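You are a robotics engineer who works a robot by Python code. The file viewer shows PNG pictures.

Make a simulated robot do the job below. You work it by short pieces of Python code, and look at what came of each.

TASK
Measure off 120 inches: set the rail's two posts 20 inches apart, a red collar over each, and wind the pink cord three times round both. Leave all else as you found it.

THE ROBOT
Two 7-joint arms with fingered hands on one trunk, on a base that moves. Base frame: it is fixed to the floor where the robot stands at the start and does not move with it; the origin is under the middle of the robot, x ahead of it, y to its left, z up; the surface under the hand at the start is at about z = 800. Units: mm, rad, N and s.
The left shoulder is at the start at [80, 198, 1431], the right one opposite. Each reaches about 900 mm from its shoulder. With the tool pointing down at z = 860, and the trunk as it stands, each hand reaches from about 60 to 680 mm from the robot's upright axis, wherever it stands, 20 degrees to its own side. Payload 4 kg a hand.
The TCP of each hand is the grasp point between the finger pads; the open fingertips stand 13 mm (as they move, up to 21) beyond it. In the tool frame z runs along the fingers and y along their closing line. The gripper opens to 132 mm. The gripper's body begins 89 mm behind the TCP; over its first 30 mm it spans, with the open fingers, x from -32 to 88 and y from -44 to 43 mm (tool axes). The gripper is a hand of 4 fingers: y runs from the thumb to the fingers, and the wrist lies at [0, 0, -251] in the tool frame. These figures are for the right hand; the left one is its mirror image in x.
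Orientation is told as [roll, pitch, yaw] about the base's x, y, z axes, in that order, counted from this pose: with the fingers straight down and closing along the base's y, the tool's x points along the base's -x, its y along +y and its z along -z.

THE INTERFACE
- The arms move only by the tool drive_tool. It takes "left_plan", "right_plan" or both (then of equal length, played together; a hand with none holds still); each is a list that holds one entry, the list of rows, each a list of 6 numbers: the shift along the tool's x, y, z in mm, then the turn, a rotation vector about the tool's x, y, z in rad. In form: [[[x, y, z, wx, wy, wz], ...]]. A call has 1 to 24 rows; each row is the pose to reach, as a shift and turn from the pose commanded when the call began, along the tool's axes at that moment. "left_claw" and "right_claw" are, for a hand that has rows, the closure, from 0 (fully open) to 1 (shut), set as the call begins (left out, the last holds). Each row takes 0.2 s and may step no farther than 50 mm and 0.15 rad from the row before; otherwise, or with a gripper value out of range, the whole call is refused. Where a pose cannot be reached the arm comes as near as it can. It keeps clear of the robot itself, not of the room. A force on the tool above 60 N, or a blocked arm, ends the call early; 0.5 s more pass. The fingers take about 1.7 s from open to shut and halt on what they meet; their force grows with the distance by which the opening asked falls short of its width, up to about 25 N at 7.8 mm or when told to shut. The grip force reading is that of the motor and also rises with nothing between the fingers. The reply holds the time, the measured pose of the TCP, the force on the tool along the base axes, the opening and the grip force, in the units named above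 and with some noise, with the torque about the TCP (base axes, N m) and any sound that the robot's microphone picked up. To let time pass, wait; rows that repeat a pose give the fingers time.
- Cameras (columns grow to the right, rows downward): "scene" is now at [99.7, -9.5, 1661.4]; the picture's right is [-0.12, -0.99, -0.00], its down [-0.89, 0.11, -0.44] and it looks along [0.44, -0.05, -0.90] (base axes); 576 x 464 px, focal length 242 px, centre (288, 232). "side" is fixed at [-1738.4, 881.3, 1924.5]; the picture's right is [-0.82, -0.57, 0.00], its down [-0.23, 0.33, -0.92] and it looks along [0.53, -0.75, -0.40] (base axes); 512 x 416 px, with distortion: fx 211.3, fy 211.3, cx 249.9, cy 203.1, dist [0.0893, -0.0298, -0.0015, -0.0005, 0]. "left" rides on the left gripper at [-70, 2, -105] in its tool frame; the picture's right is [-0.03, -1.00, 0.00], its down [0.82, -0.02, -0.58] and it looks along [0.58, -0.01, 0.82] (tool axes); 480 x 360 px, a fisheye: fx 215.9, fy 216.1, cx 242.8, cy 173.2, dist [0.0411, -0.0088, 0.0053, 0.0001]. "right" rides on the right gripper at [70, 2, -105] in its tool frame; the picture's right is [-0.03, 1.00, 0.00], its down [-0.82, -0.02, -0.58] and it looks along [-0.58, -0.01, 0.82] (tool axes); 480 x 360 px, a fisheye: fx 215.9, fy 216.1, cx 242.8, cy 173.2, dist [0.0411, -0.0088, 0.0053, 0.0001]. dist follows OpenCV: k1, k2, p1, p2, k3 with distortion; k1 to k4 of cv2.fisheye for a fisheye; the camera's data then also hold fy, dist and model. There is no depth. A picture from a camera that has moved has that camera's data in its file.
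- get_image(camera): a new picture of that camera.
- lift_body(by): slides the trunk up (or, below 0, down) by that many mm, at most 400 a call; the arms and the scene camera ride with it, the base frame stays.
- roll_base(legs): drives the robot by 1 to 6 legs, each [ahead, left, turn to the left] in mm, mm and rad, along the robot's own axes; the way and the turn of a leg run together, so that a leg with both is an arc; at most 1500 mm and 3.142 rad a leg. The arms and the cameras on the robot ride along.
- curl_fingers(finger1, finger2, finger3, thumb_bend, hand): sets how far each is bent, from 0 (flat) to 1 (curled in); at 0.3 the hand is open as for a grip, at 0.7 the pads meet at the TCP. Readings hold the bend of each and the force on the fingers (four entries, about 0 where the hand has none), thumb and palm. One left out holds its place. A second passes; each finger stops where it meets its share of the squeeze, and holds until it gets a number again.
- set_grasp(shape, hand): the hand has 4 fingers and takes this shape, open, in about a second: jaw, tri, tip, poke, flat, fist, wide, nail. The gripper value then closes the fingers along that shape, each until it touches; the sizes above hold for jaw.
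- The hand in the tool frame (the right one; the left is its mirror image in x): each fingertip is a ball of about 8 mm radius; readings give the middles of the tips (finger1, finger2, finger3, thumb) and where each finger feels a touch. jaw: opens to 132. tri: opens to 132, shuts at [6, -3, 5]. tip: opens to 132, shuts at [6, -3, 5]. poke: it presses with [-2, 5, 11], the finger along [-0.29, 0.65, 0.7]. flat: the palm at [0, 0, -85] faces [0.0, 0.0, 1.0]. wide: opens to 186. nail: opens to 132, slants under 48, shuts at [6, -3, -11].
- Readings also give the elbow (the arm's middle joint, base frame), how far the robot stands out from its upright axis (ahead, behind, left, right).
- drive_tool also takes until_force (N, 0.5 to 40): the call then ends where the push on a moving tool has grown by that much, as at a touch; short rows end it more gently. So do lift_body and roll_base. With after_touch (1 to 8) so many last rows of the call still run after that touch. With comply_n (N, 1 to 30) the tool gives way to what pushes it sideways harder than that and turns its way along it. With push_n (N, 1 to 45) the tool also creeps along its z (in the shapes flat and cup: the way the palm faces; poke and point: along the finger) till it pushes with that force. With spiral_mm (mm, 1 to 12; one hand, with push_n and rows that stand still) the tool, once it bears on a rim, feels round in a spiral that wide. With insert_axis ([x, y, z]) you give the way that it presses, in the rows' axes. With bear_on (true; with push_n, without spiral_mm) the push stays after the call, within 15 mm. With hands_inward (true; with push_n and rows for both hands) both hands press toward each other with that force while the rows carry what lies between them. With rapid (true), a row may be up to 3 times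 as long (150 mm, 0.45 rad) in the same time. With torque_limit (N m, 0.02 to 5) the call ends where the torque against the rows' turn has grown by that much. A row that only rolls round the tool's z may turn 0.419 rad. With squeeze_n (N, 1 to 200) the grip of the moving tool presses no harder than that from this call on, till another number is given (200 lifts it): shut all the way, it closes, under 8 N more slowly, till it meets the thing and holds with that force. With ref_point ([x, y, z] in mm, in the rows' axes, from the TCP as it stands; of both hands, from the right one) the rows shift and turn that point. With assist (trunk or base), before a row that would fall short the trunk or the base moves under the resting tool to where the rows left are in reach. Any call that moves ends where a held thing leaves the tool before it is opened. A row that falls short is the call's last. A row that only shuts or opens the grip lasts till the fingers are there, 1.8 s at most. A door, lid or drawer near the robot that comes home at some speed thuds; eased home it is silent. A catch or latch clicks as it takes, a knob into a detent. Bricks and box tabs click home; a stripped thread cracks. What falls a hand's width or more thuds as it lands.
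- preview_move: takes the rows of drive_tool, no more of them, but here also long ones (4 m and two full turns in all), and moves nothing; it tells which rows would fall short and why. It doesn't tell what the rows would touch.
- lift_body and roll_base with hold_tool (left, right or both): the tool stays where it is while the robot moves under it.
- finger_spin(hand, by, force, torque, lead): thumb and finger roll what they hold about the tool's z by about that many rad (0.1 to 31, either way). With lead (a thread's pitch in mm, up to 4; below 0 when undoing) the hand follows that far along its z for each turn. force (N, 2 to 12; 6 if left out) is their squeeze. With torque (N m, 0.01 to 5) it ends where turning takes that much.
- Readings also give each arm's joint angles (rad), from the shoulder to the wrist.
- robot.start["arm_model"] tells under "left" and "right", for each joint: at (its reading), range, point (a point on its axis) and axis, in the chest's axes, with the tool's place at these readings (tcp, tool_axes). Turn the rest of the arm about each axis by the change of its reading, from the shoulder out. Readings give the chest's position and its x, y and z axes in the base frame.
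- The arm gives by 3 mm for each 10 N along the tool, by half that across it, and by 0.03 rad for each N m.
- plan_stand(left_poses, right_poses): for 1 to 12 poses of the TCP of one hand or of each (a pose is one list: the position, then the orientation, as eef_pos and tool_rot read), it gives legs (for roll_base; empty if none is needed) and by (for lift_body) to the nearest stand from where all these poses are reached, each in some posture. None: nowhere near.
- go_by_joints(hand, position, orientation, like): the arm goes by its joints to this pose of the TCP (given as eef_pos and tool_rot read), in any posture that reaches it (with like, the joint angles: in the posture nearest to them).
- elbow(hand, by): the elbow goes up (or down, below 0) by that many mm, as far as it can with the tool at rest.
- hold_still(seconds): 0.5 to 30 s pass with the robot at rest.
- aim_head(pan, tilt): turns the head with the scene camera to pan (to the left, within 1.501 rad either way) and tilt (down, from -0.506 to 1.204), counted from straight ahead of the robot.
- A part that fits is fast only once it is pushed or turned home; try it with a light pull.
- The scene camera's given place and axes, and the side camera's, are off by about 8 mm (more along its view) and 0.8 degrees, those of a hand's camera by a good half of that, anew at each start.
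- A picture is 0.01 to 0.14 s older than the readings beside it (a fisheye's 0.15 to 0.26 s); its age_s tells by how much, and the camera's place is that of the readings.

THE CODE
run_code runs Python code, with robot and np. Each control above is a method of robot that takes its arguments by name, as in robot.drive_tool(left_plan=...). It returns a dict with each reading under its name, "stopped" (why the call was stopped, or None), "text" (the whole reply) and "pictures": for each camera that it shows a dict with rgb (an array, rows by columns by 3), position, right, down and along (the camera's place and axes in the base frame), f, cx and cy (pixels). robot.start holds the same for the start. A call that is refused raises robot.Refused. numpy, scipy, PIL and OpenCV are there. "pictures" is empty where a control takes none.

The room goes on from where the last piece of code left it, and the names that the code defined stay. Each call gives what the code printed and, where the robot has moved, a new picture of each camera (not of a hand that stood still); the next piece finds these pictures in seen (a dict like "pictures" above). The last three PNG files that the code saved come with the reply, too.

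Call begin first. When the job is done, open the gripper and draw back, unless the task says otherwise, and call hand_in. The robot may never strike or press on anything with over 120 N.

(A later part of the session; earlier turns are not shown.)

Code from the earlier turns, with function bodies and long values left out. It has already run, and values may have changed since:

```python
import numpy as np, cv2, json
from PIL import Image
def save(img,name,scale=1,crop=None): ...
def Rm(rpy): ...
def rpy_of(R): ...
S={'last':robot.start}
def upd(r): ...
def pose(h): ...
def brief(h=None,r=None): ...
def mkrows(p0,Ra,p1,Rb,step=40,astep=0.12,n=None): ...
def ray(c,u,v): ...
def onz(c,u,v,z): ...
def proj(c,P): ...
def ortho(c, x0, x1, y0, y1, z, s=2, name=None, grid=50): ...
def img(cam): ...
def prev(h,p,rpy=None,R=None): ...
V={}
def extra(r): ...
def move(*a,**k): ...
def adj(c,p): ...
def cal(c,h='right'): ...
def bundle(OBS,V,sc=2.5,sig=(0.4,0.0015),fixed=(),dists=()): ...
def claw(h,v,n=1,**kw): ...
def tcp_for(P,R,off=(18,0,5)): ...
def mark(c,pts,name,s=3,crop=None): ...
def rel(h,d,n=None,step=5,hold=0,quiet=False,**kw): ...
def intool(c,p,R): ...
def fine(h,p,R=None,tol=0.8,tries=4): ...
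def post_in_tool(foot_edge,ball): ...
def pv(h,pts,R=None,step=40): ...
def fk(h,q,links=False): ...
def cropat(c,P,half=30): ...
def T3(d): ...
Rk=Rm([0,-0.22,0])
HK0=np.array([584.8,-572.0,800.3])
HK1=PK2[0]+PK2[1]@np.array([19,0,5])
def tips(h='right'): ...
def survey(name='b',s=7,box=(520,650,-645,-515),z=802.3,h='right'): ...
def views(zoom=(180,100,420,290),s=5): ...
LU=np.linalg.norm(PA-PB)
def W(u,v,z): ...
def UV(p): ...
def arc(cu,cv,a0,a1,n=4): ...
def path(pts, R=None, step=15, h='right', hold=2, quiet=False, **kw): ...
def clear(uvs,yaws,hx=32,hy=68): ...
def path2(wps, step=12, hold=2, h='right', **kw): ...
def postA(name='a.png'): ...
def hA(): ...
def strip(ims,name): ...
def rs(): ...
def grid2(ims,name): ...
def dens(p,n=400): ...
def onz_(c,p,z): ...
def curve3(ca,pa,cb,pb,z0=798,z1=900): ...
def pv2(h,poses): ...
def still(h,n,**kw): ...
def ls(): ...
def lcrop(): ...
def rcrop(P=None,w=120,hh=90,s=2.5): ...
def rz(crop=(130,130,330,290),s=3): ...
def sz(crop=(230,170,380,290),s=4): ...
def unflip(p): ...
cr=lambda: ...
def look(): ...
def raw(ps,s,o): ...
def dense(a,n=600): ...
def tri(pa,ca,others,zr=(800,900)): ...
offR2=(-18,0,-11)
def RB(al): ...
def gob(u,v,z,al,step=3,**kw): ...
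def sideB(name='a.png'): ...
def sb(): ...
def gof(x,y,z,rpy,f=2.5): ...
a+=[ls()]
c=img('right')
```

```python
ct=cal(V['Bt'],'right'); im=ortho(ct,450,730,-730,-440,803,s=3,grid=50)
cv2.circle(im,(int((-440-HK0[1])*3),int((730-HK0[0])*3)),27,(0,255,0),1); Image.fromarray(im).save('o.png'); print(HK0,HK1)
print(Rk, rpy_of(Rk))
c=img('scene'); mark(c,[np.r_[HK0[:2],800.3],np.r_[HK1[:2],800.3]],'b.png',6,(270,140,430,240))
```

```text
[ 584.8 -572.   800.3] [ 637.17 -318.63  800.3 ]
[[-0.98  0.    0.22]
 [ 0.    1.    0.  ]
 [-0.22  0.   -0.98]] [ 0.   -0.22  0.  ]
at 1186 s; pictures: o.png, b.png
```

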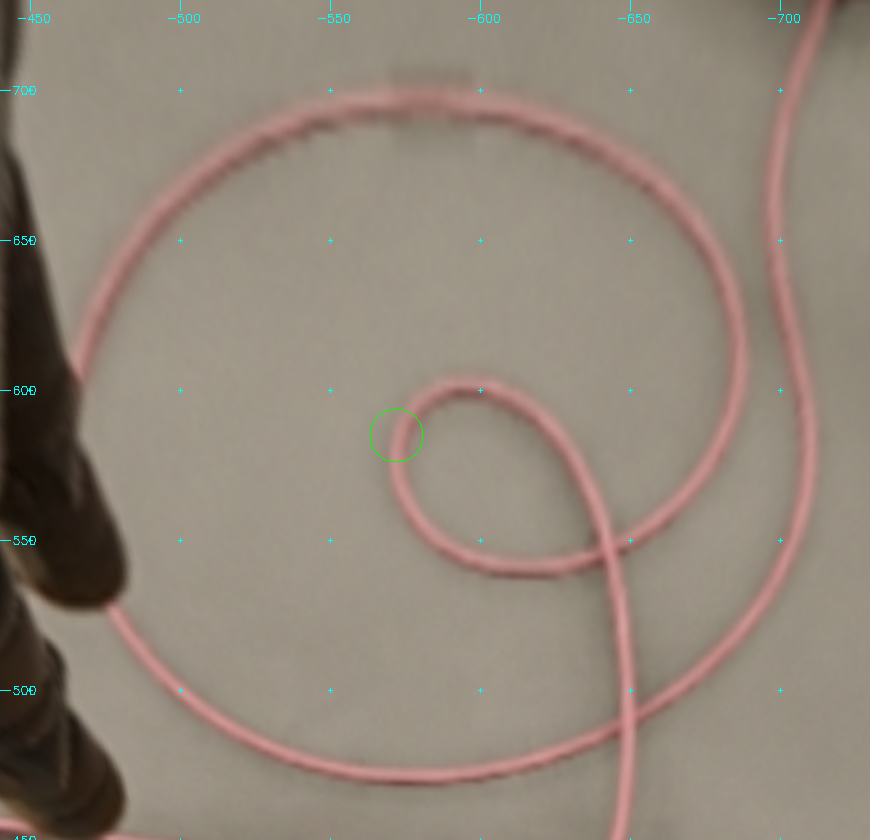

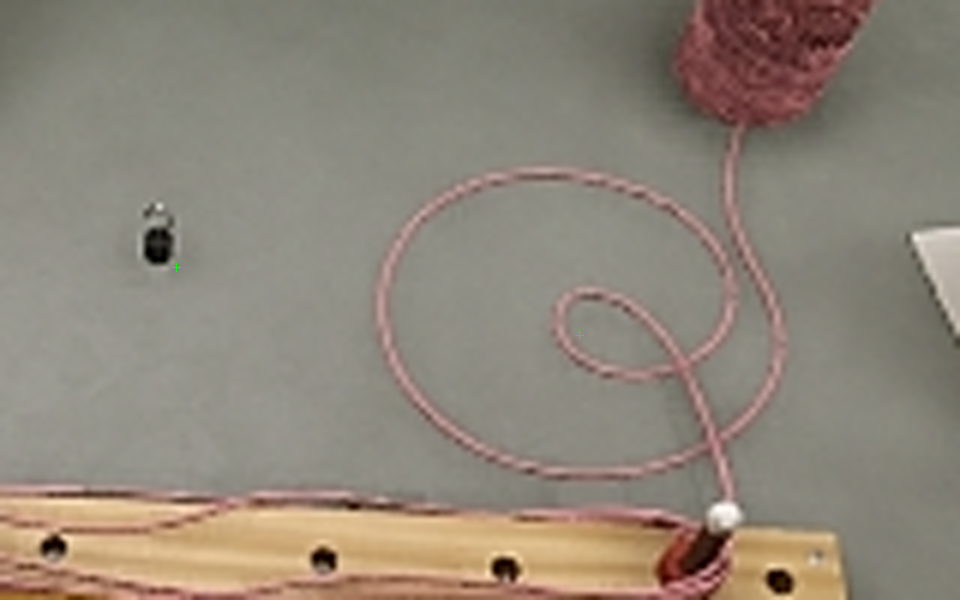

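```python
rel('left',[0,0,70],step=8,hold=2); save(img('left'),'l.png',4,(130,0,400,200))
move('left',[400,60,990],R=Rm([0,0,1.0]),step=20,hold=1,left_claw=0.0)
move('right',[430,-700,980],R=Rm([0,0,0.3]),step=15,hold=1,right_claw=1.0,squeeze_n=5)
r=upd(robot.roll_base(legs=[[42,25,0]])); print(r['robot x, y, heading'],r['chest position']); brief()
Rn=Rm([0,0.1,-1.57]); Tn=tcp_for(np.array([583,-553,822.]),Rn,offR2); print(Tn)
print(pv2('right',[(Tn+[0,0,100],Rn),(Tn,Rn),(Tn+[0,-50,-14],Rn)]))
move('right',Tn+[0,0,120],R=Rn,step=15,hold=1)
move('right',Tn,R=Rn,step=8,hold=3,until_force=3)
c=img('right'); mark(cal(c,'right'),[HK0,np.array([583,-553,800.3])],'r.png',2.5)
```

```text
left pos [407.8, -151.4, 939.3] rot [-0.001, -0.002, 1.509] F [-0.4, -0.1, -0.1] T [0.01, 0.02, 0.0] w 0.0 gf 5.2 stop None t 1188.7
   ff [0.0, 0.0, 0.0, 0.0, 0.1, 0.0] None [-0.21, 0.25, 0.16]
left pos [398.6, 59.3, 991.8] rot [-0.002, 0.007, 0.999] F [0.7, 0.4, 0.9] T [-0.01, -0.03, -0.01] w 132.1 gf 0.0 stop None t 1191.6
right pos [428.6, -699.7, 979.0] rot [-0.008, -0.004, 0.302] F [0.6, 0.6, 0.2] T [-0.01, -0.04, 0.0] w 75.3 gf 0.0 stop None t 1194.0
[0.8, -251.2, 0.007] [5.6, -249.7, 1332.9]
left pos [445.4, 85.7, 987.8] rot [-0.001, 0.009, 0.997] F [-0.5, 0.1, 0.0] T [0.0, 0.0, -0.04] w 132.1 gf 0.1 stop None t 1195.7
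right pos [472.5, -673.2, 978.7] rot [-0.008, 0.001, 0.301] F [-0.5, -0.3, 0.2] T [0.01, 0.02, -0.01] w 25.5 gf 0.1 stop None t 1195.7
[ 582.98 -533.99  812.85]
every row is in reach
right fingertips at the last pose, as now bent (base frame): [[598.0, -569.0, 812.0], [597.0, -605.0, 809.0], [566.0, -605.0, 808.0], [559.0, -569.0, 812.0]]
right pos [581.3, -535.9, 935.2] rot [0.001, 0.107, -1.574] F [0.0, 0.2, -0.3] T [0.0, 0.0, 0.0] w 0.2 gf 5.4 stop None t 1199.7
right pos [583.6, -534.6, 809.4] rot [-0.001, 0.097, -1.571] F [0.4, -1.0, 0.7] T [0.0, -0.01, 0.01] w 0.2 gf 5.2 stop None t 1205.5
at 1205 s; pictures: scene, right, left, side, l.png, r.png
```

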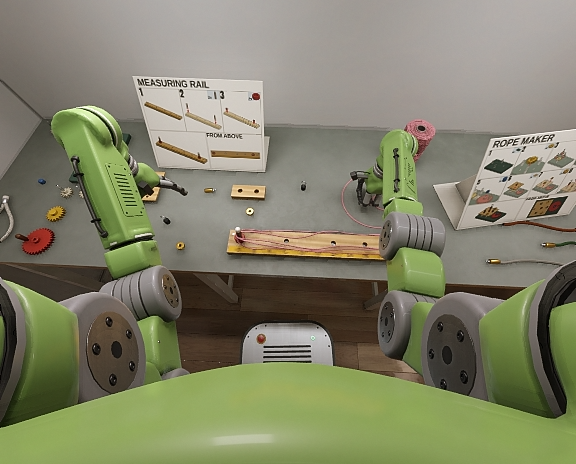

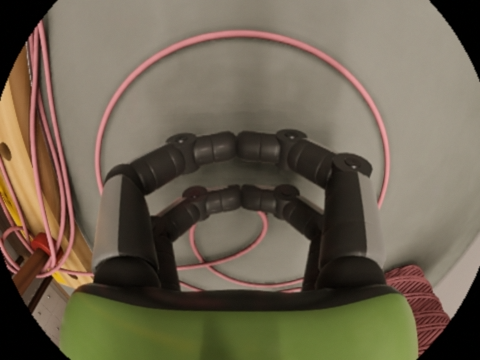

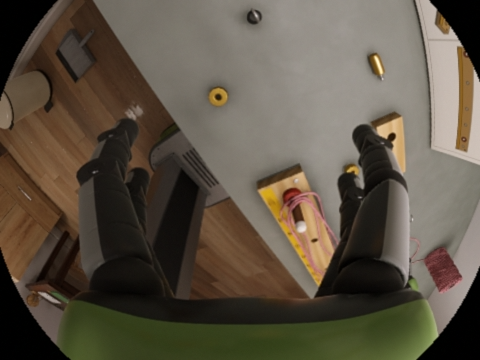

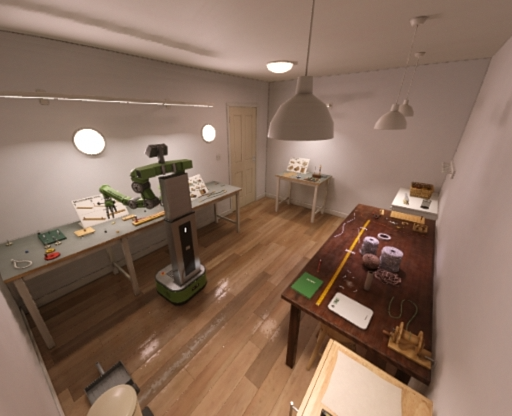

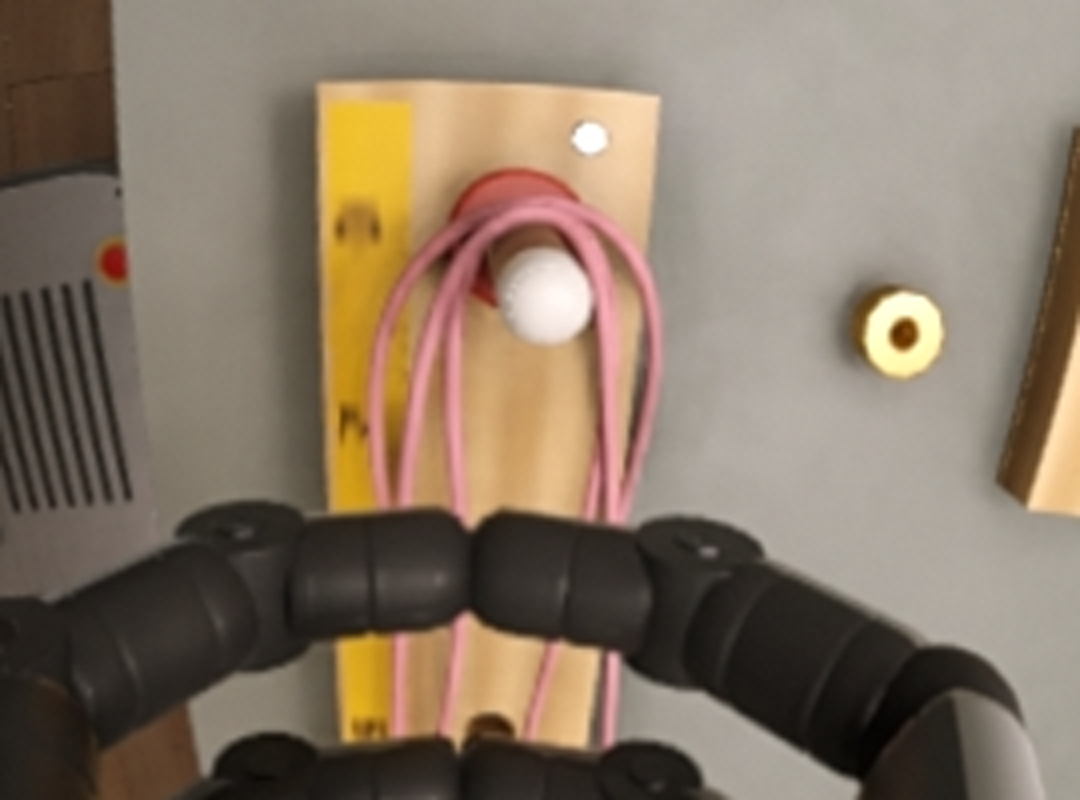

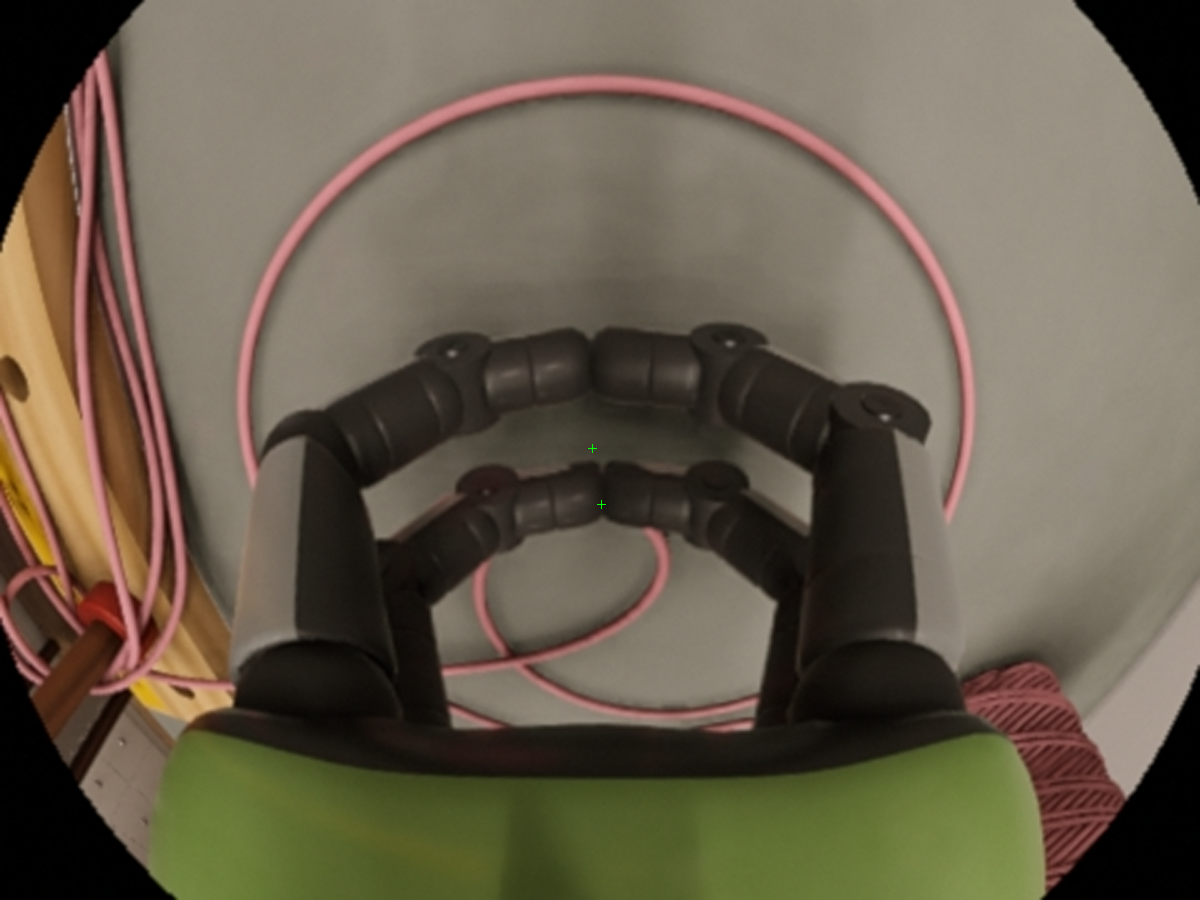

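```python
h='right'
rel(h,[0,0,-14],step=1,until_force=2.0); p,R=pose(h)
move(h,p+[0,-52,0.8],step=3,hold=1,until_force=3)
rel(h,[0,8,10],step=3,hold=0); rel(h,[0,0,70],step=10,hold=1)
move(h,[600,-560,930],R=Rm([0,0,0]),step=12,hold=3,right_claw=0.2)
c=img('right'); im=ortho(cal(c,'right'),500,730,-730,-440,803,s=3,grid=50)
cv2.circle(im,(int((-440-HK0[1])*3),int((730-HK0[0])*3)),27,(0,255,0),1); Image.fromarray(im).save('o.png')
```

```text
right pos [583.5, -536.0, 799.9] rot [-0.001, 0.097, -1.572] F [0.1, -0.7, -0.5] T [0.02, 0.02, 0.01] w 0.2 gf 4.1 stop stopped in row 13 (right hand): the force on the tool changed by as much as was asked; the commanded pose now lies on the row's line, as far along as the tool got t 1208.6
   ff [0.0, 0.0, 0.0, 0.1, 0.1, 0.1] None None
   !! stopped in row 13 (right hand): the force on the tool changed by as much as was asked; the commanded pose now lies on the row's line, as far along as the tool got
right pos [584.0, -586.8, 800.7] rot [0.0, 0.097, -1.571] F [-0.1, -0.4, -0.3] T [0.0, -0.03, 0.02] w 0.2 gf 5.5 stop None t 1212.6
right pos [584.2, -578.6, 810.2] rot [-0.001, 0.097, -1.571] F [-0.6, -0.2, 0.5] T [0.03, 0.0, -0.01] w 0.2 gf 4.7 stop None t 1214.1
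   ff [0.0, 0.1, 0.1, 0.0, 0.1, 0.0] None None
right pos [583.9, -577.9, 881.3] rot [0.001, 0.096, -1.566] F [-0.7, 0.2, -0.3] T [-0.01, 0.0, 0.01] w 0.2 gf 4.9 stop None t 1215.8
   ff [0.0, 0.0, 0.0, 0.1, 0.0, 0.0] None None
right pos [599.4, -559.7, 929.8] rot [0.001, -0.002, -0.002] F [0.3, -0.8, 0.8] T [-0.01, 0.0, 0.01] w 105.0 gf 0.0 stop None t 1219.3
at 1219 s; pictures: scene, right, side, o.png
```

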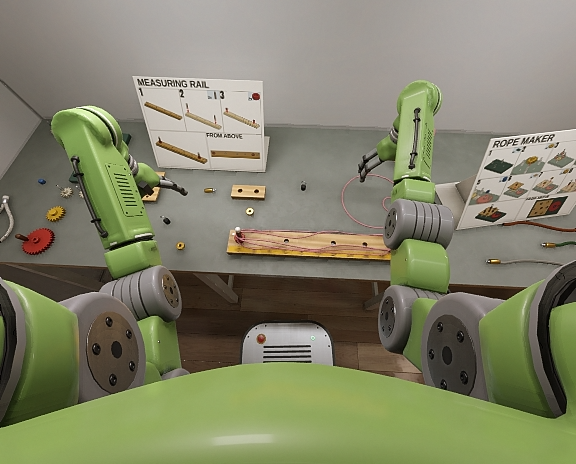

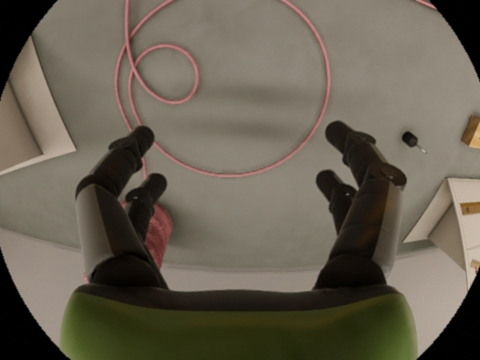

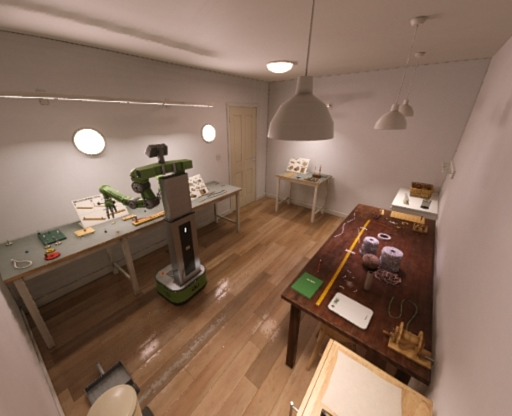

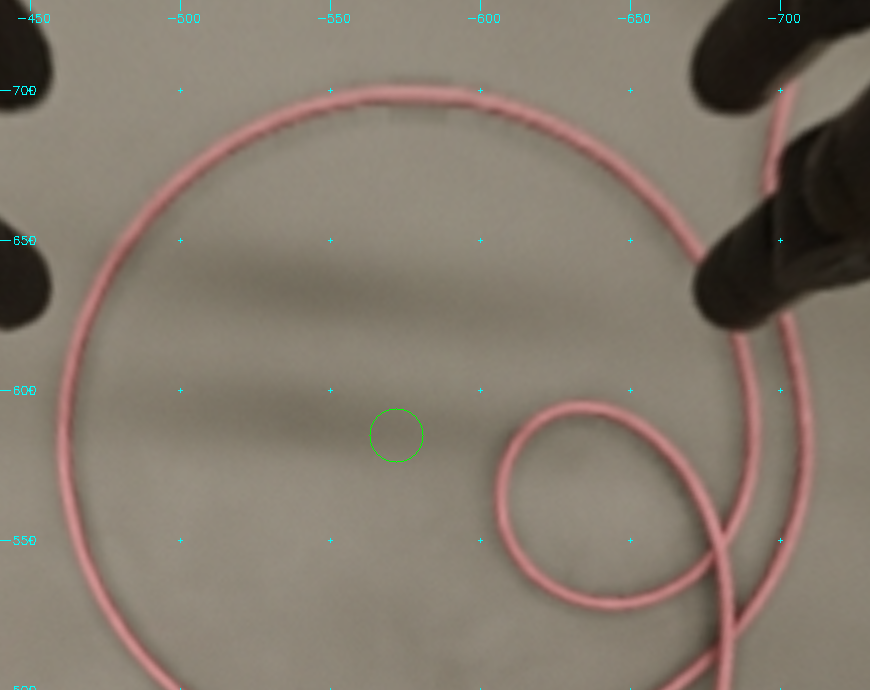

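```python
r=upd(robot.set_grasp(shape='jaw',hand='right'))
Tk=np.array([654.7,-318.6,820.2])
print(pv2('right',[(Tk+[0,0,90],Rk),(Tk,Rk),(Tk+[0,0,45],Rk),(np.array([602.3,-572,865]),Rk),(np.array([602.3,-572,819]),Rk)]))
move('right',Tk+[0,0,100],R=Rk,step=15,hold=1,right_claw=0.77)
move('right',Tk+[0,0,55],R=Rk,step=8,hold=3)
c=img('right'); V['hk']=c; mark(cal(c,'right'),[HK1,HK1+[0,0,16],HK1+[0,0,47]],'r.png',5,(140,30,340,220)); print(S['last']['right_joint angles'],S['last']['right_grip_width'])
```

```text
every row is in reach
right fingertips at the last pose, as now bent (base frame): [[585.0, -499.0, 810.0], [620.0, -499.0, 817.0], [621.0, -647.0, 818.0], [586.0, -647.0, 810.0]]
right pos [653.8, -320.0, 919.7] rot [-0.004, -0.214, 0.003] F [0.6, -0.6, 0.6] T [0.0, 0.0, 0.01] w 31.0 gf 0.0 stop None t 1224.8
right pos [653.8, -319.3, 874.1] rot [0.005, -0.221, 0.002] F [-0.3, 0.0, 1.1] T [0.01, 0.01, 0.01] w 31.0 gf 0.0 stop None t 1226.7
[-0.243, 0.36, 0.791, 0.539, 0.501, -1.775, -0.777] 31.0
at 1227 s; pictures: scene, right, side, r.png
```

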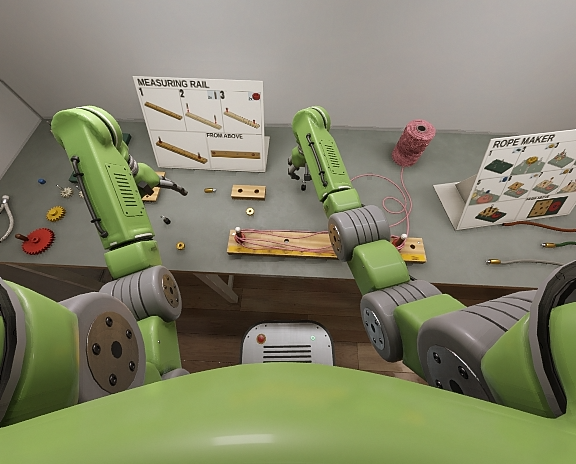

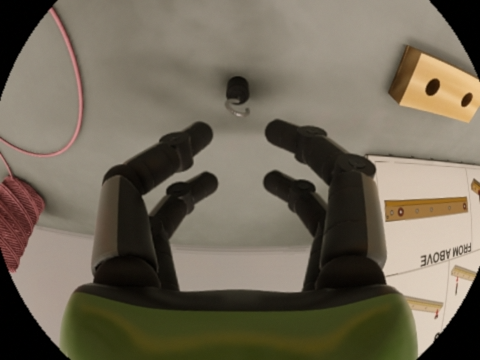

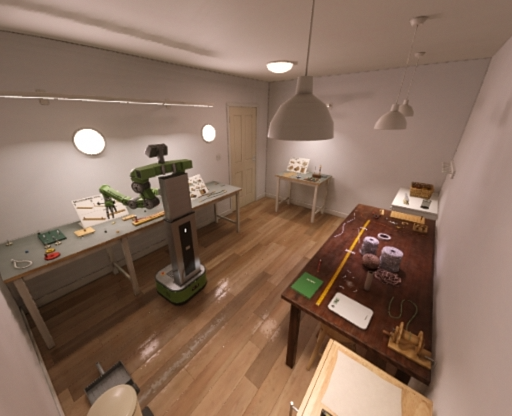

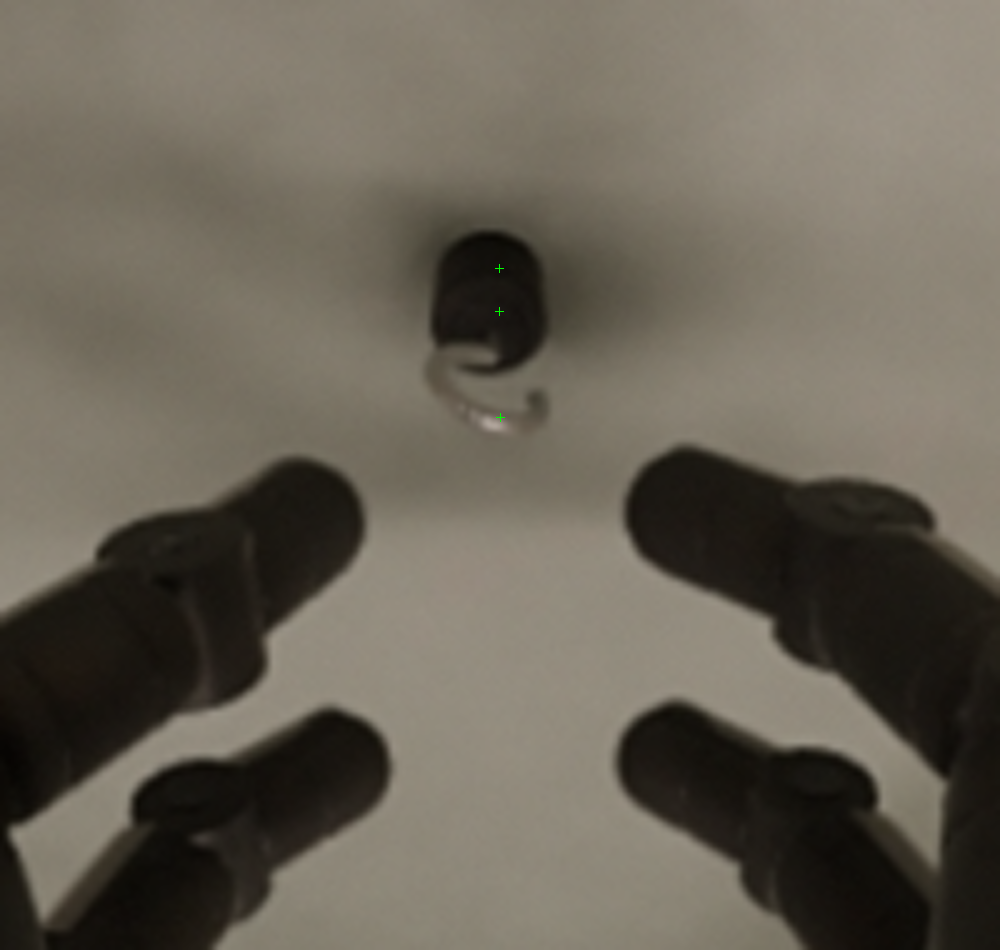

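```python
ck=cal(V['hk'],'right')
Hn=onz_(ck,raw([(490,318)],5,(140,30))[0],816.3); print(Hn, onz_(ck,raw([(489,278)],5,(140,30))[0],800.3))
Tk=tcp_for(np.r_[Hn[:2],811.0],Rk,(18,0,5)); print(Tk)
h='right'; fine(h,Tk+[0,0,50],R=Rk)
move(h,Tk+[0,0,12],R=Rk,step=3,hold=2,until_force=2.5); fine(h,Tk+[0,0,10],R=Rk); a=[cr()]
move(h,Tk,R=Rk,step=1.5,hold=2,until_force=2.5); a+=[cr()]
Image.fromarray(np.hstack(a)).save('g.png'); print(tips('right').round(1))
```

```text
[ 638.36 -320.1   816.3 ] [ 638.9  -320.37  800.3 ]
[ 654.83 -320.1   819.81]
right pos [654.7, -319.7, 870.2] rot [0.005, -0.221, 0.002] F [-0.8, -0.2, -0.2] T [-0.04, 0.03, 0.03] w 31.0 gf 0.1 stop None t 1228.3
right pos [656.6, -318.0, 834.2] rot [0.003, -0.221, 0.003] F [0.0, 0.6, 0.3] T [0.04, 0.01, 0.0] w 31.0 gf 0.0 stop None t 1231.5
right pos [654.5, -321.6, 831.8] rot [-0.005, -0.219, 0.004] F [0.3, 0.0, 0.0] T [0.0, 0.02, -0.02] w 31.0 gf 0.0 stop None t 1236.1
right pos [654.4, -317.9, 821.1] rot [0.001, -0.22, -0.01] F [-0.7, -0.3, -0.6] T [-0.01, 0.03, -0.01] w 31.0 gf 0.0 stop None t 1238.5
[[ 637.9 -294.7  812.4]
 [ 672.8 -295.   819.4]
 [ 672.8 -340.8  820.5]
 [ 637.1 -340.6  811.6]]
at 1239 s; pictures: scene, right, side, g.png
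```

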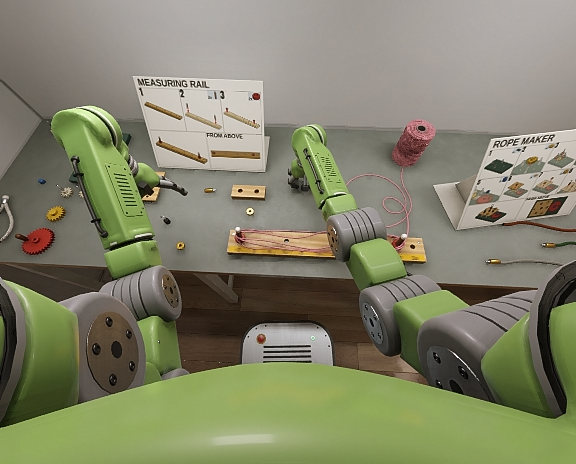

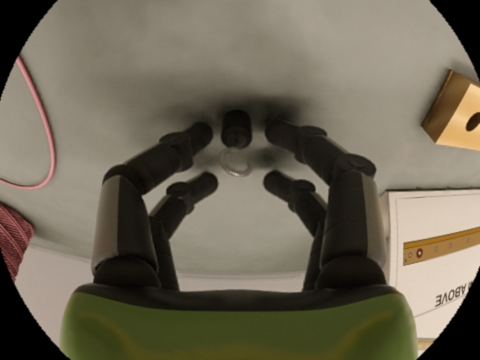

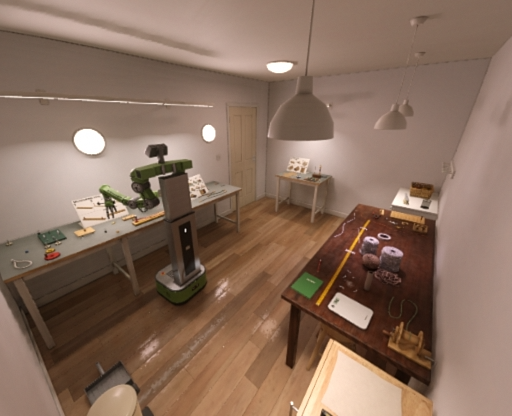

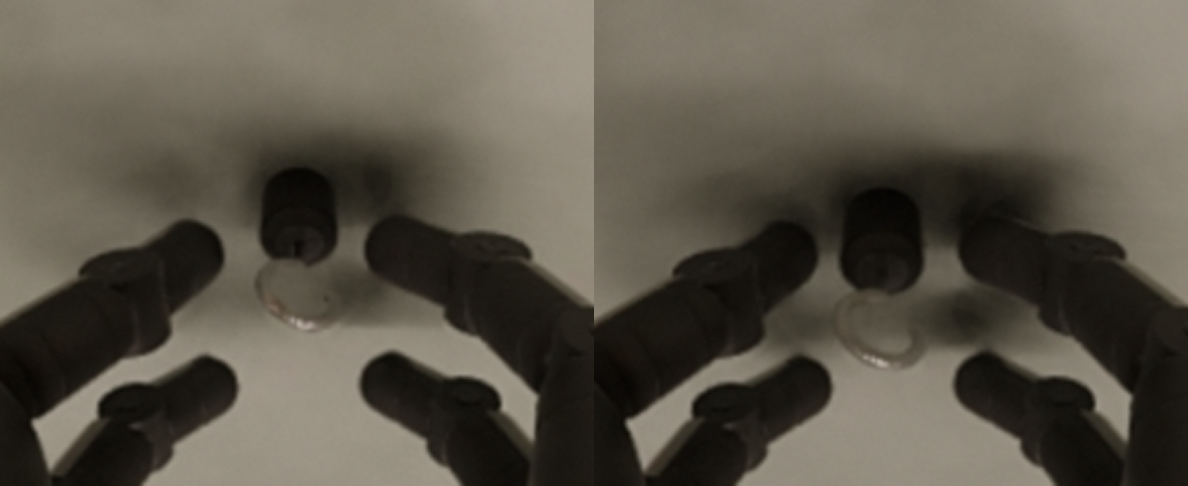

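```python
h='right'; fine(h,Tk+[0.3,0.3,-0.3],R=Rk); a=[cr()]
still(h,10,right_claw=1.0,squeeze_n=7); a+=[cr()]; pk,_=pose(h); print(S['last']['right_fingertips'],S['last']['right_finger forces'])
rel(h,[0,0,15],step=2,hold=2); a+=[cr()]
rel(h,[0,0,30],step=4,hold=2); a+=[cr()]
Image.fromarray(np.vstack([np.hstack(a[:2]),np.hstack(a[2:])])).save('g.png'); print(pk)
```

```text
right pos [655.7, -319.6, 819.3] rot [0.002, -0.22, -0.01] F [0.6, 0.8, 1.8] T [0.05, 0.02, -0.05] w 31.1 gf 0.1 stop None t 1240.0
right pos [655.5, -320.0, 819.2] rot [0.001, -0.218, -0.008] F [-0.1, -1.2, 1.0] T [-0.04, 0.03, 0.03] w 8.8 gf 7.7 stop None t 1242.8
   ff [6.6, 0.0, 0.0, 0.0, 7.6, 0.0] [-0.05, 0.16, 1.87]
[[17.7, 14.6, 5.2], [-17.8, 6.5, 4.6], [-17.5, -5.9, 5.1], [17.7, -15.1, 5.0]] [6.6, 0.0, 0.0, 0.0, 7.6, 0.0]
right pos [655.6, -321.3, 833.3] rot [0.0, -0.228, -0.009] F [-0.6, 0.2, -0.5] T [0.0, 0.03, 0.01] w 8.8 gf 6.9 stop None t 1244.9
   ff [6.1, 0.0, 0.0, 0.1, 6.1, 0.1] [[19.1, 9.0, 4.7], None, None, [17.9, -9.9, 5.1]] [-0.24, -0.43, 0.03]
right pos [656.4, -319.8, 862.8] rot [0.0, -0.228, -0.009] F [0.0, -0.5, -0.4] T [0.03, -0.02, 0.04] w 8.8 gf 6.5 stop None t 1247.0
   ff [6.1, 0.0, 0.1, 0.0, 6.0, 0.1] [[19.5, 8.9, 4.7], None, None, [19.2, -9.7, 5.0]] [-0.03, 0.64, 0.13]
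[ 655.5 -320.   819.2]
at 1247 s; pictures: scene, right, side, g.png
```

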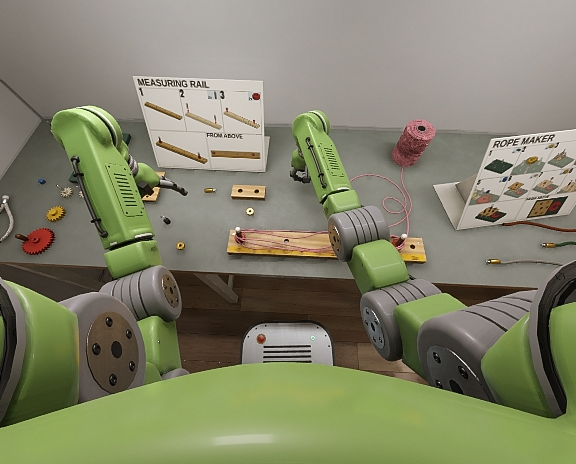

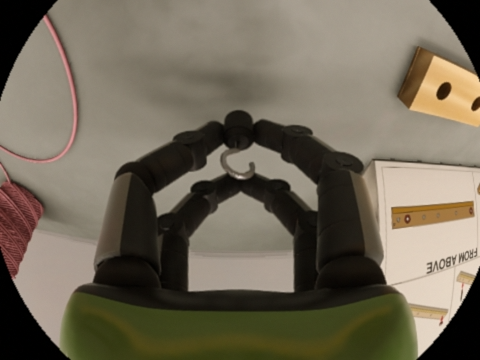

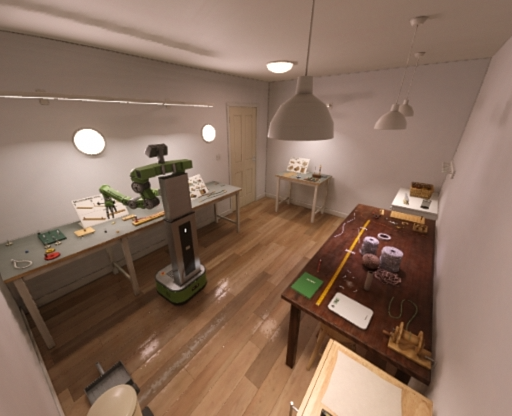

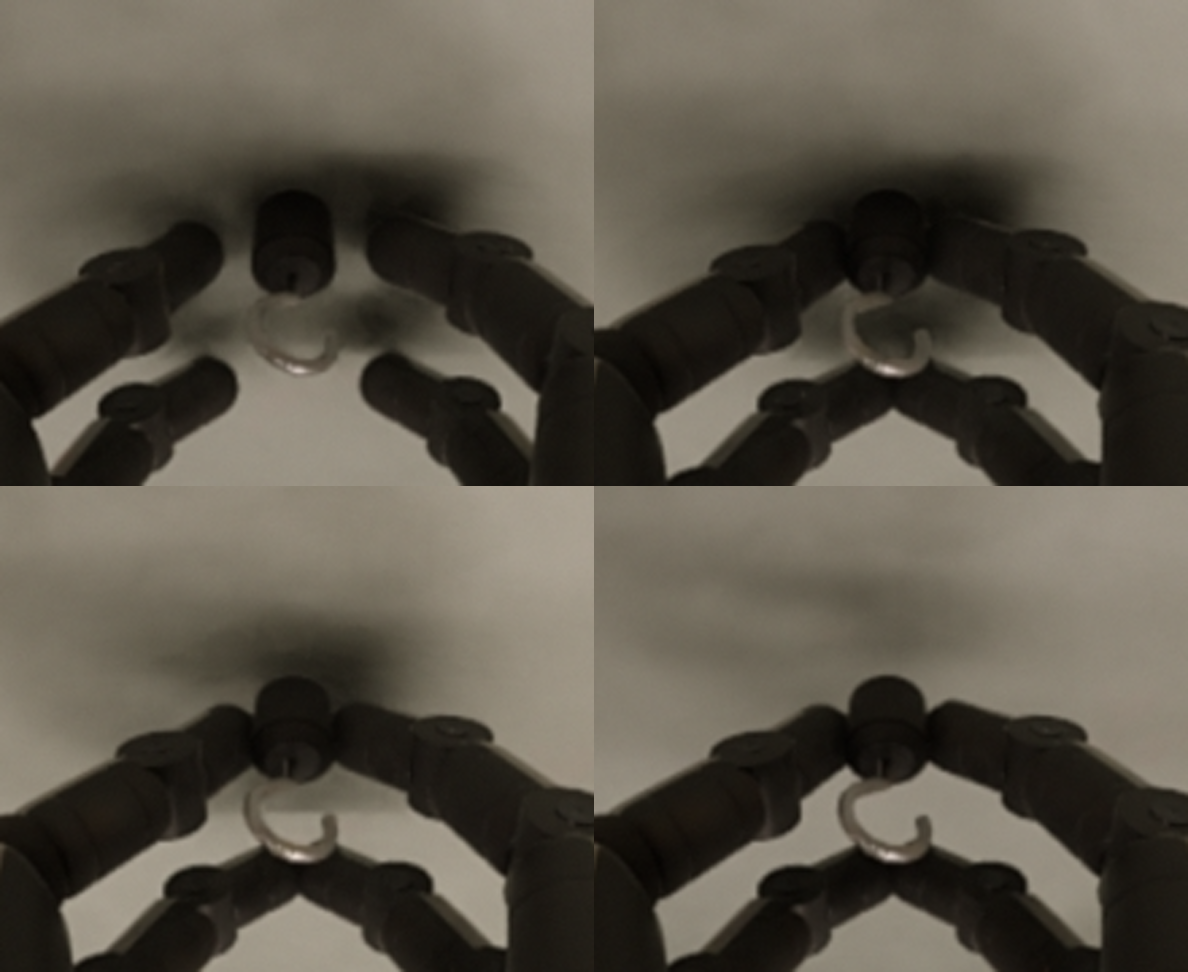

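```python
h='right'; Tp=pk+np.r_[HK0[:2]-Hn[:2],0]; print(Tp)
move(h,Tp+[0,0,44],R=Rk,step=10,hold=2); 
move(h,Tp+[0,0,10],R=Rk,step=3,hold=2,until_force=3); fine(h,Tp+[0,0,8],R=Rk); a=[cr()]
rel(h,[0,0,-11],step=0.8,until_force=2.0); still(h,4); a+=[cr()]
Image.fromarray(np.hstack(a)).save('g.png')
```

```text
[ 601.94 -571.9   819.2 ]
right pos [601.2, -573.4, 863.4] rot [0.003, -0.22, -0.003] F [0.3, 0.2, 0.3] T [-0.02, 0.01, 0.02] w 8.8 gf 7.3 stop None t 1253.9
right pos [602.1, -572.8, 829.5] rot [0.001, -0.22, -0.003] F [0.8, -0.4, 0.4] T [-0.01, 0.02, 0.03] w 8.8 gf 6.8 stop None t 1256.9
right pos [602.1, -572.5, 827.8] rot [0.001, -0.221, -0.003] F [-1.1, -0.4, 0.4] T [0.0, -0.03, 0.03] w 8.8 gf 7.2 stop None t 1261.1
right pos [601.3, -571.4, 818.6] rot [0.001, -0.218, -0.003] F [-0.1, 1.1, 0.6] T [0.02, 0.01, 0.03] w 8.9 gf 6.7 stop stopped in row 14 (right hand): the force on the tool changed by as much as was asked; the commanded pose now lies on the row's line, as far along as the tool got t 1264.5
   ff [7.0, 0.1, 0.0, 0.0, 7.0, 0.0] [[19.5, 8.8, 5.4], None, None, [19.3, -8.8, 5.0]] None
   !! stopped in row 14 (right hand): the force on the tool changed by as much as was asked; the commanded pose now lies on the row's line, as far along as the tool got
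right pos [601.4, -571.4, 818.6] rot [0.001, -0.22, -0.003] F [0.4, -0.3, 0.8] T [0.03, 0.03, -0.03] w 8.9 gf 7.4 stop None t 1265.3
   ff [6.9, 0.1, 0.0, 0.0, 7.1, 0.0] [-0.22, -0.03, 0.14]
at 1265 s; pictures: scene, right, side, g.png
```

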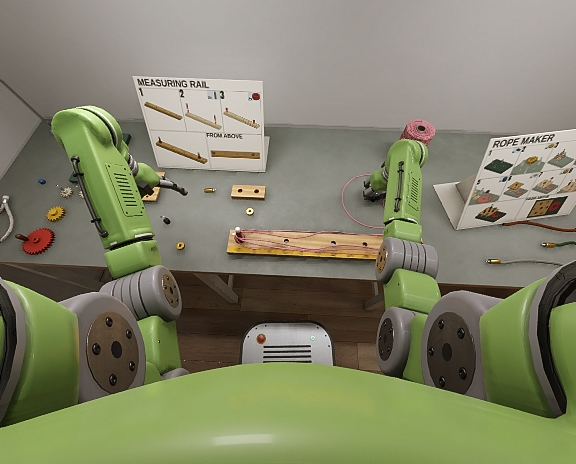

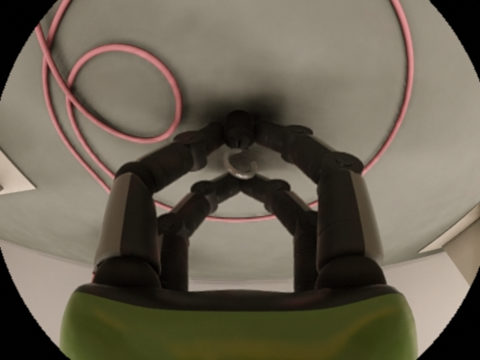

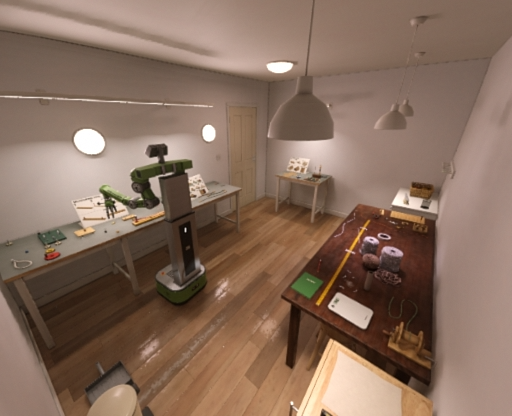

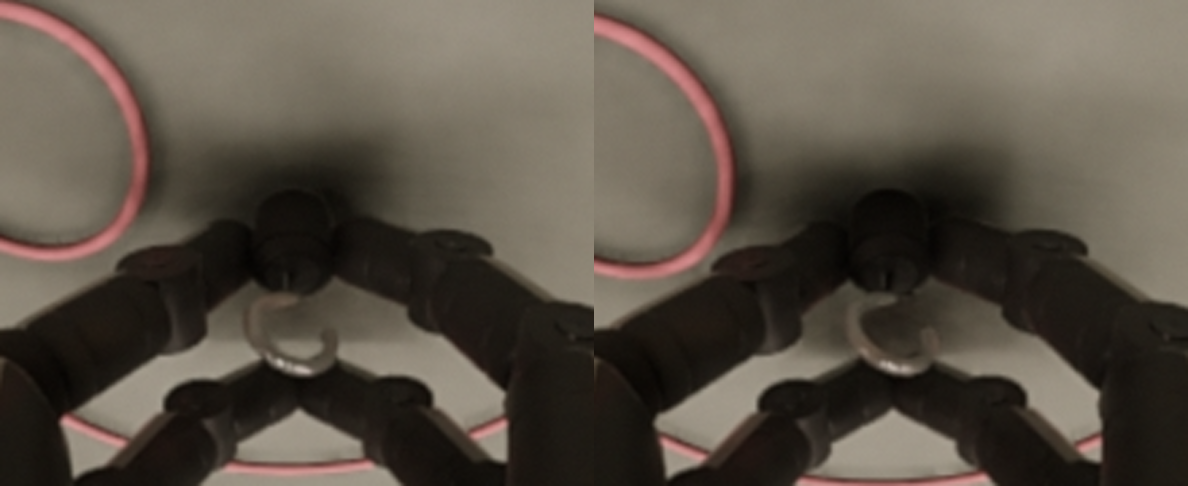

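```python
h='right'
still(h,7,right_claw=0.72); a=[cr()]
rel(h,[0,0,65],step=4,hold=2); a+=[cr()]
c=img('right'); mark(cal(c,'right'),[HK0,HK0+[0,0,16],HK0+[0,0,47]],'r.png',5,(140,20,340,200))
Image.fromarray(np.hstack(a)).save('g.png')
print([k for k in V.keys()]); print(robot.start['pictures'].keys())
```

```text
right pos [601.4, -571.3, 818.8] rot [0.001, -0.22, -0.003] F [-0.4, 0.1, 0.5] T [0.0, 0.03, 0.03] w 37.1 gf 0.0 stop None t 1268.1
   ff [0.5, 0.0, 0.1, 0.0, 0.1, 0.0] [-0.05, 0.06, 0.25]
right pos [603.0, -570.7, 882.9] rot [0.001, -0.22, -0.003] F [0.8, -0.7, 0.3] T [0.03, -0.02, 0.04] w 37.2 gf 0.1 stop None t 1272.0
   ff [0.1, 0.0, 0.0, 0.0, 0.1, 0.1] None [0.11, 0.04, 0.0]
['coil1', 'coil2', 'p1', 'p2', 'p3', 'p4', 'p5', 'p6', 'g1', 'g2', 'g3', 'g4', 'i1', 'i2', 'i3', 'i4', 'i5', 'i6', 'i7', 'h20', 'h20b', 'g5', 'g6', 'i8', 'i9', 'i10', 'i11', 't20', 'c1', 'c2', 'c3', 'c4', 'c5', 'c6', 'c7', 'c8', 'c9', 'c10', 't20b', 'l1', 'l2', 'l3', 'l4', 'l5', 'l6', 'l7', 'l8', 'l9', 'l10', 't0', 'k1', 'k2', 'k3', 'k4', 'k5', 'k6', 'k7', 'k8', 'k9', 'e1', 'a1', 'a2', 'a3', 'e2', 'a4', 'b4', 'a5', 'b5', 'sv', 'a6', 'b6', 'a7', 'b7', 'a8', 'b8', 'a9', 'b9', 'a10', 'b10', 'a11', 'a12', 'b12', 'a13', 'b13', 'r', 's', 'a14', 'b14', 'a15', 'b15', 'l', 'curl', 'lp1', 'lp2', 'lp3', 'q1', 'q2', 'q3', 'e5', 'e6', 'e7', 'w1', 'w2', 'co1', 'co2', 'B0', 'lp', 'Bs', 'Bt', 'C1', 'C2', 'C3', 'D1', 'hk']
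dict_keys(['scene', 'right', 'left', 'side'])
at 1272 s; pictures: scene, right, side, r.png, g.png
```

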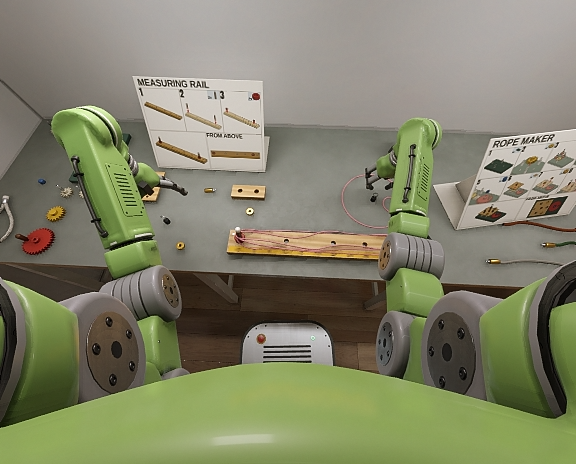

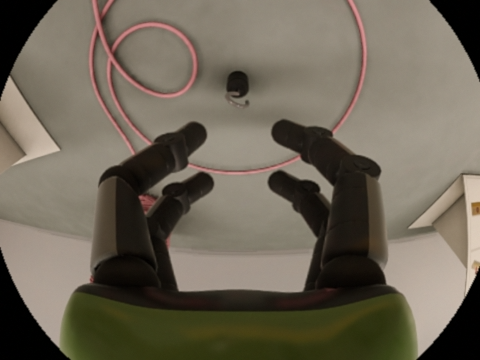

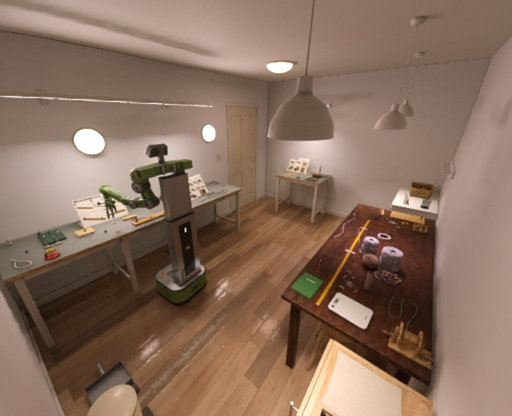

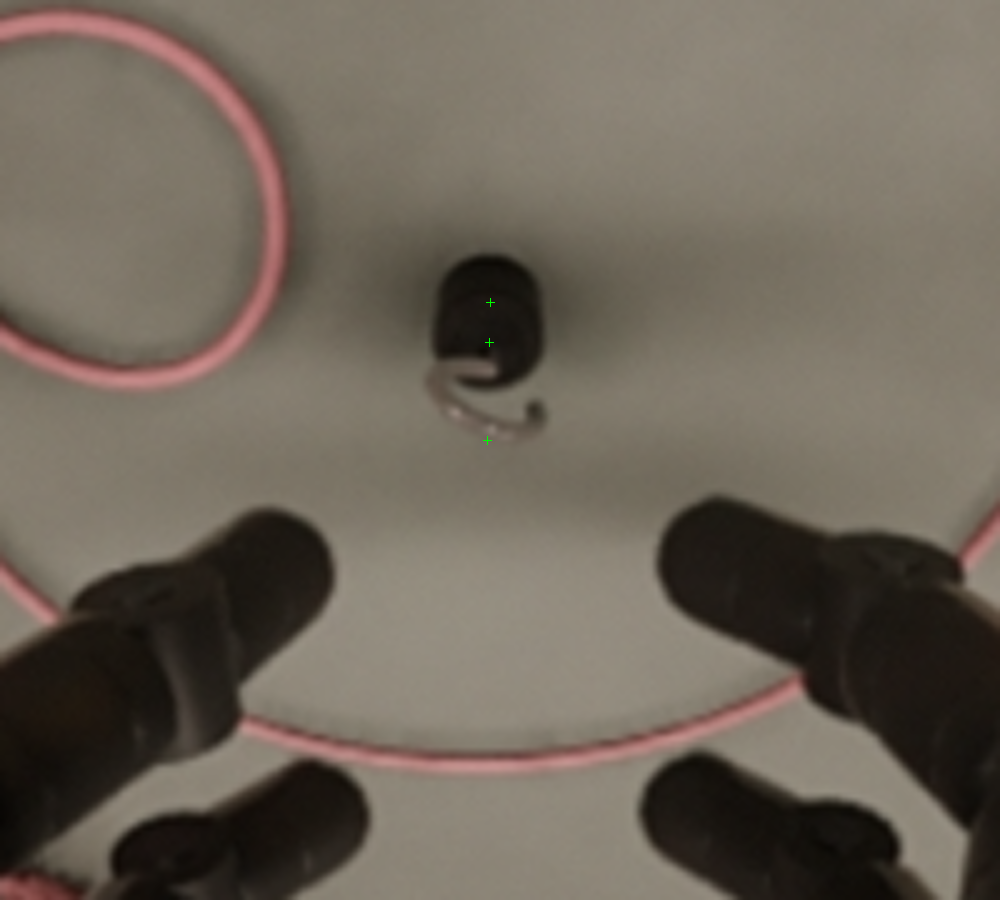

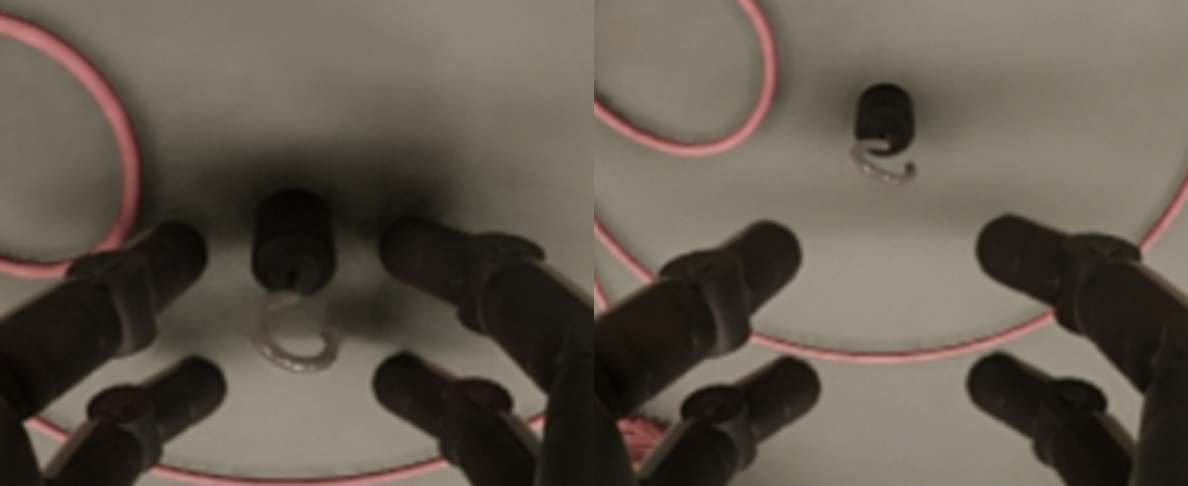

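```python
rel('right',[0,0,70],step=12,hold=1,right_claw=0.0)
move('right',[440,-690,965],R=Rm([0,0,0.4]),step=15,hold=1)
r=upd(robot.roll_base(legs=[[-50,-20,0]]))
move('right',[400,-720,935],R=Rm([0,-0.2,1.0]),step=12,hold=1)
move('right',[395,-705,890],R=Rm([0,-0.55,1.4]),step=8,hold=3,until_force=3)
c=img('right'); V['Bf']=c; B_=cv2.resize(np.asarray(c['rgb']).astype(np.uint8)[::-1,::-1][70:260,140:340],None,fx=3,fy=3,interpolation=cv2.INTER_CUBIC)
RA=Rm([0,0.55,1.51]); print(pv2('left',[(W(LU+95,0,890),RA)]))
move('left',W(LU+110,0,950),R=Rm([0,0.3,1.51]),step=12,hold=1)
move('left',W(LU+95,0,890),R=RA,step=8,hold=3,until_force=3)
c=img('left'); V['Af']=c; A_=cv2.resize(np.asarray(c['rgb']).astype(np.uint8)[::-1,::-1][70:260,140:340],None,fx=3,fy=3,interpolation=cv2.INTER_CUBIC)
Image.fromarray(np.hstack([A_,B_])).save('g.png')
Image.fromarray(sz((210,150,430,275),1200/220)).save('b.png')
```

```text
right pos [602.5, -568.7, 955.0] rot [0.001, -0.22, -0.003] F [0.3, 0.7, 0.0] T [-0.02, -0.01, 0.01] w 131.4 gf 0.1 stop None t 1273.8
   ff [0.1, 0.0, 0.0, 0.0, 0.1, 0.0] None None
right pos [440.1, -691.4, 963.9] rot [0.0, -0.001, 0.401] F [0.7, 0.0, -0.6] T [-0.01, -0.03, 0.0] w 131.4 gf 0.1 stop None t 1277.3
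right pos [404.0, -718.4, 934.1] rot [0.004, -0.201, 0.996] F [-0.2, -0.4, 0.6] T [0.0, 0.01, -0.01] w 131.4 gf 0.0 stop None t 1280.7
right pos [393.8, -706.3, 890.2] rot [-0.003, -0.545, 1.404] F [0.5, -0.7, 0.0] T [0.0, -0.02, 0.01] w 131.4 gf 0.0 stop None t 1283.4
every row is in reach
left fingertips at the last pose, as now bent (base frame): [[355.0, 8.0, 876.0], [353.0, -23.0, 895.0], [501.0, -32.0, 894.0], [503.0, -1.0, 875.0]]
left pos [429.5, 5.5, 949.5] rot [0.0, 0.299, 1.507] F [-0.6, 0.0, -0.3] T [0.02, -0.05, 0.01] w 132.1 gf 0.2 stop None t 1285.8
left pos [427.1, -10.8, 889.8] rot [-0.003, 0.547, 1.515] F [-0.3, -0.9, -0.4] T [-0.01, -0.02, -0.03] w 132.1 gf 0.0 stop None t 1289.0
at 1289 s; pictures: scene, right, left, side, g.png, b.png
```

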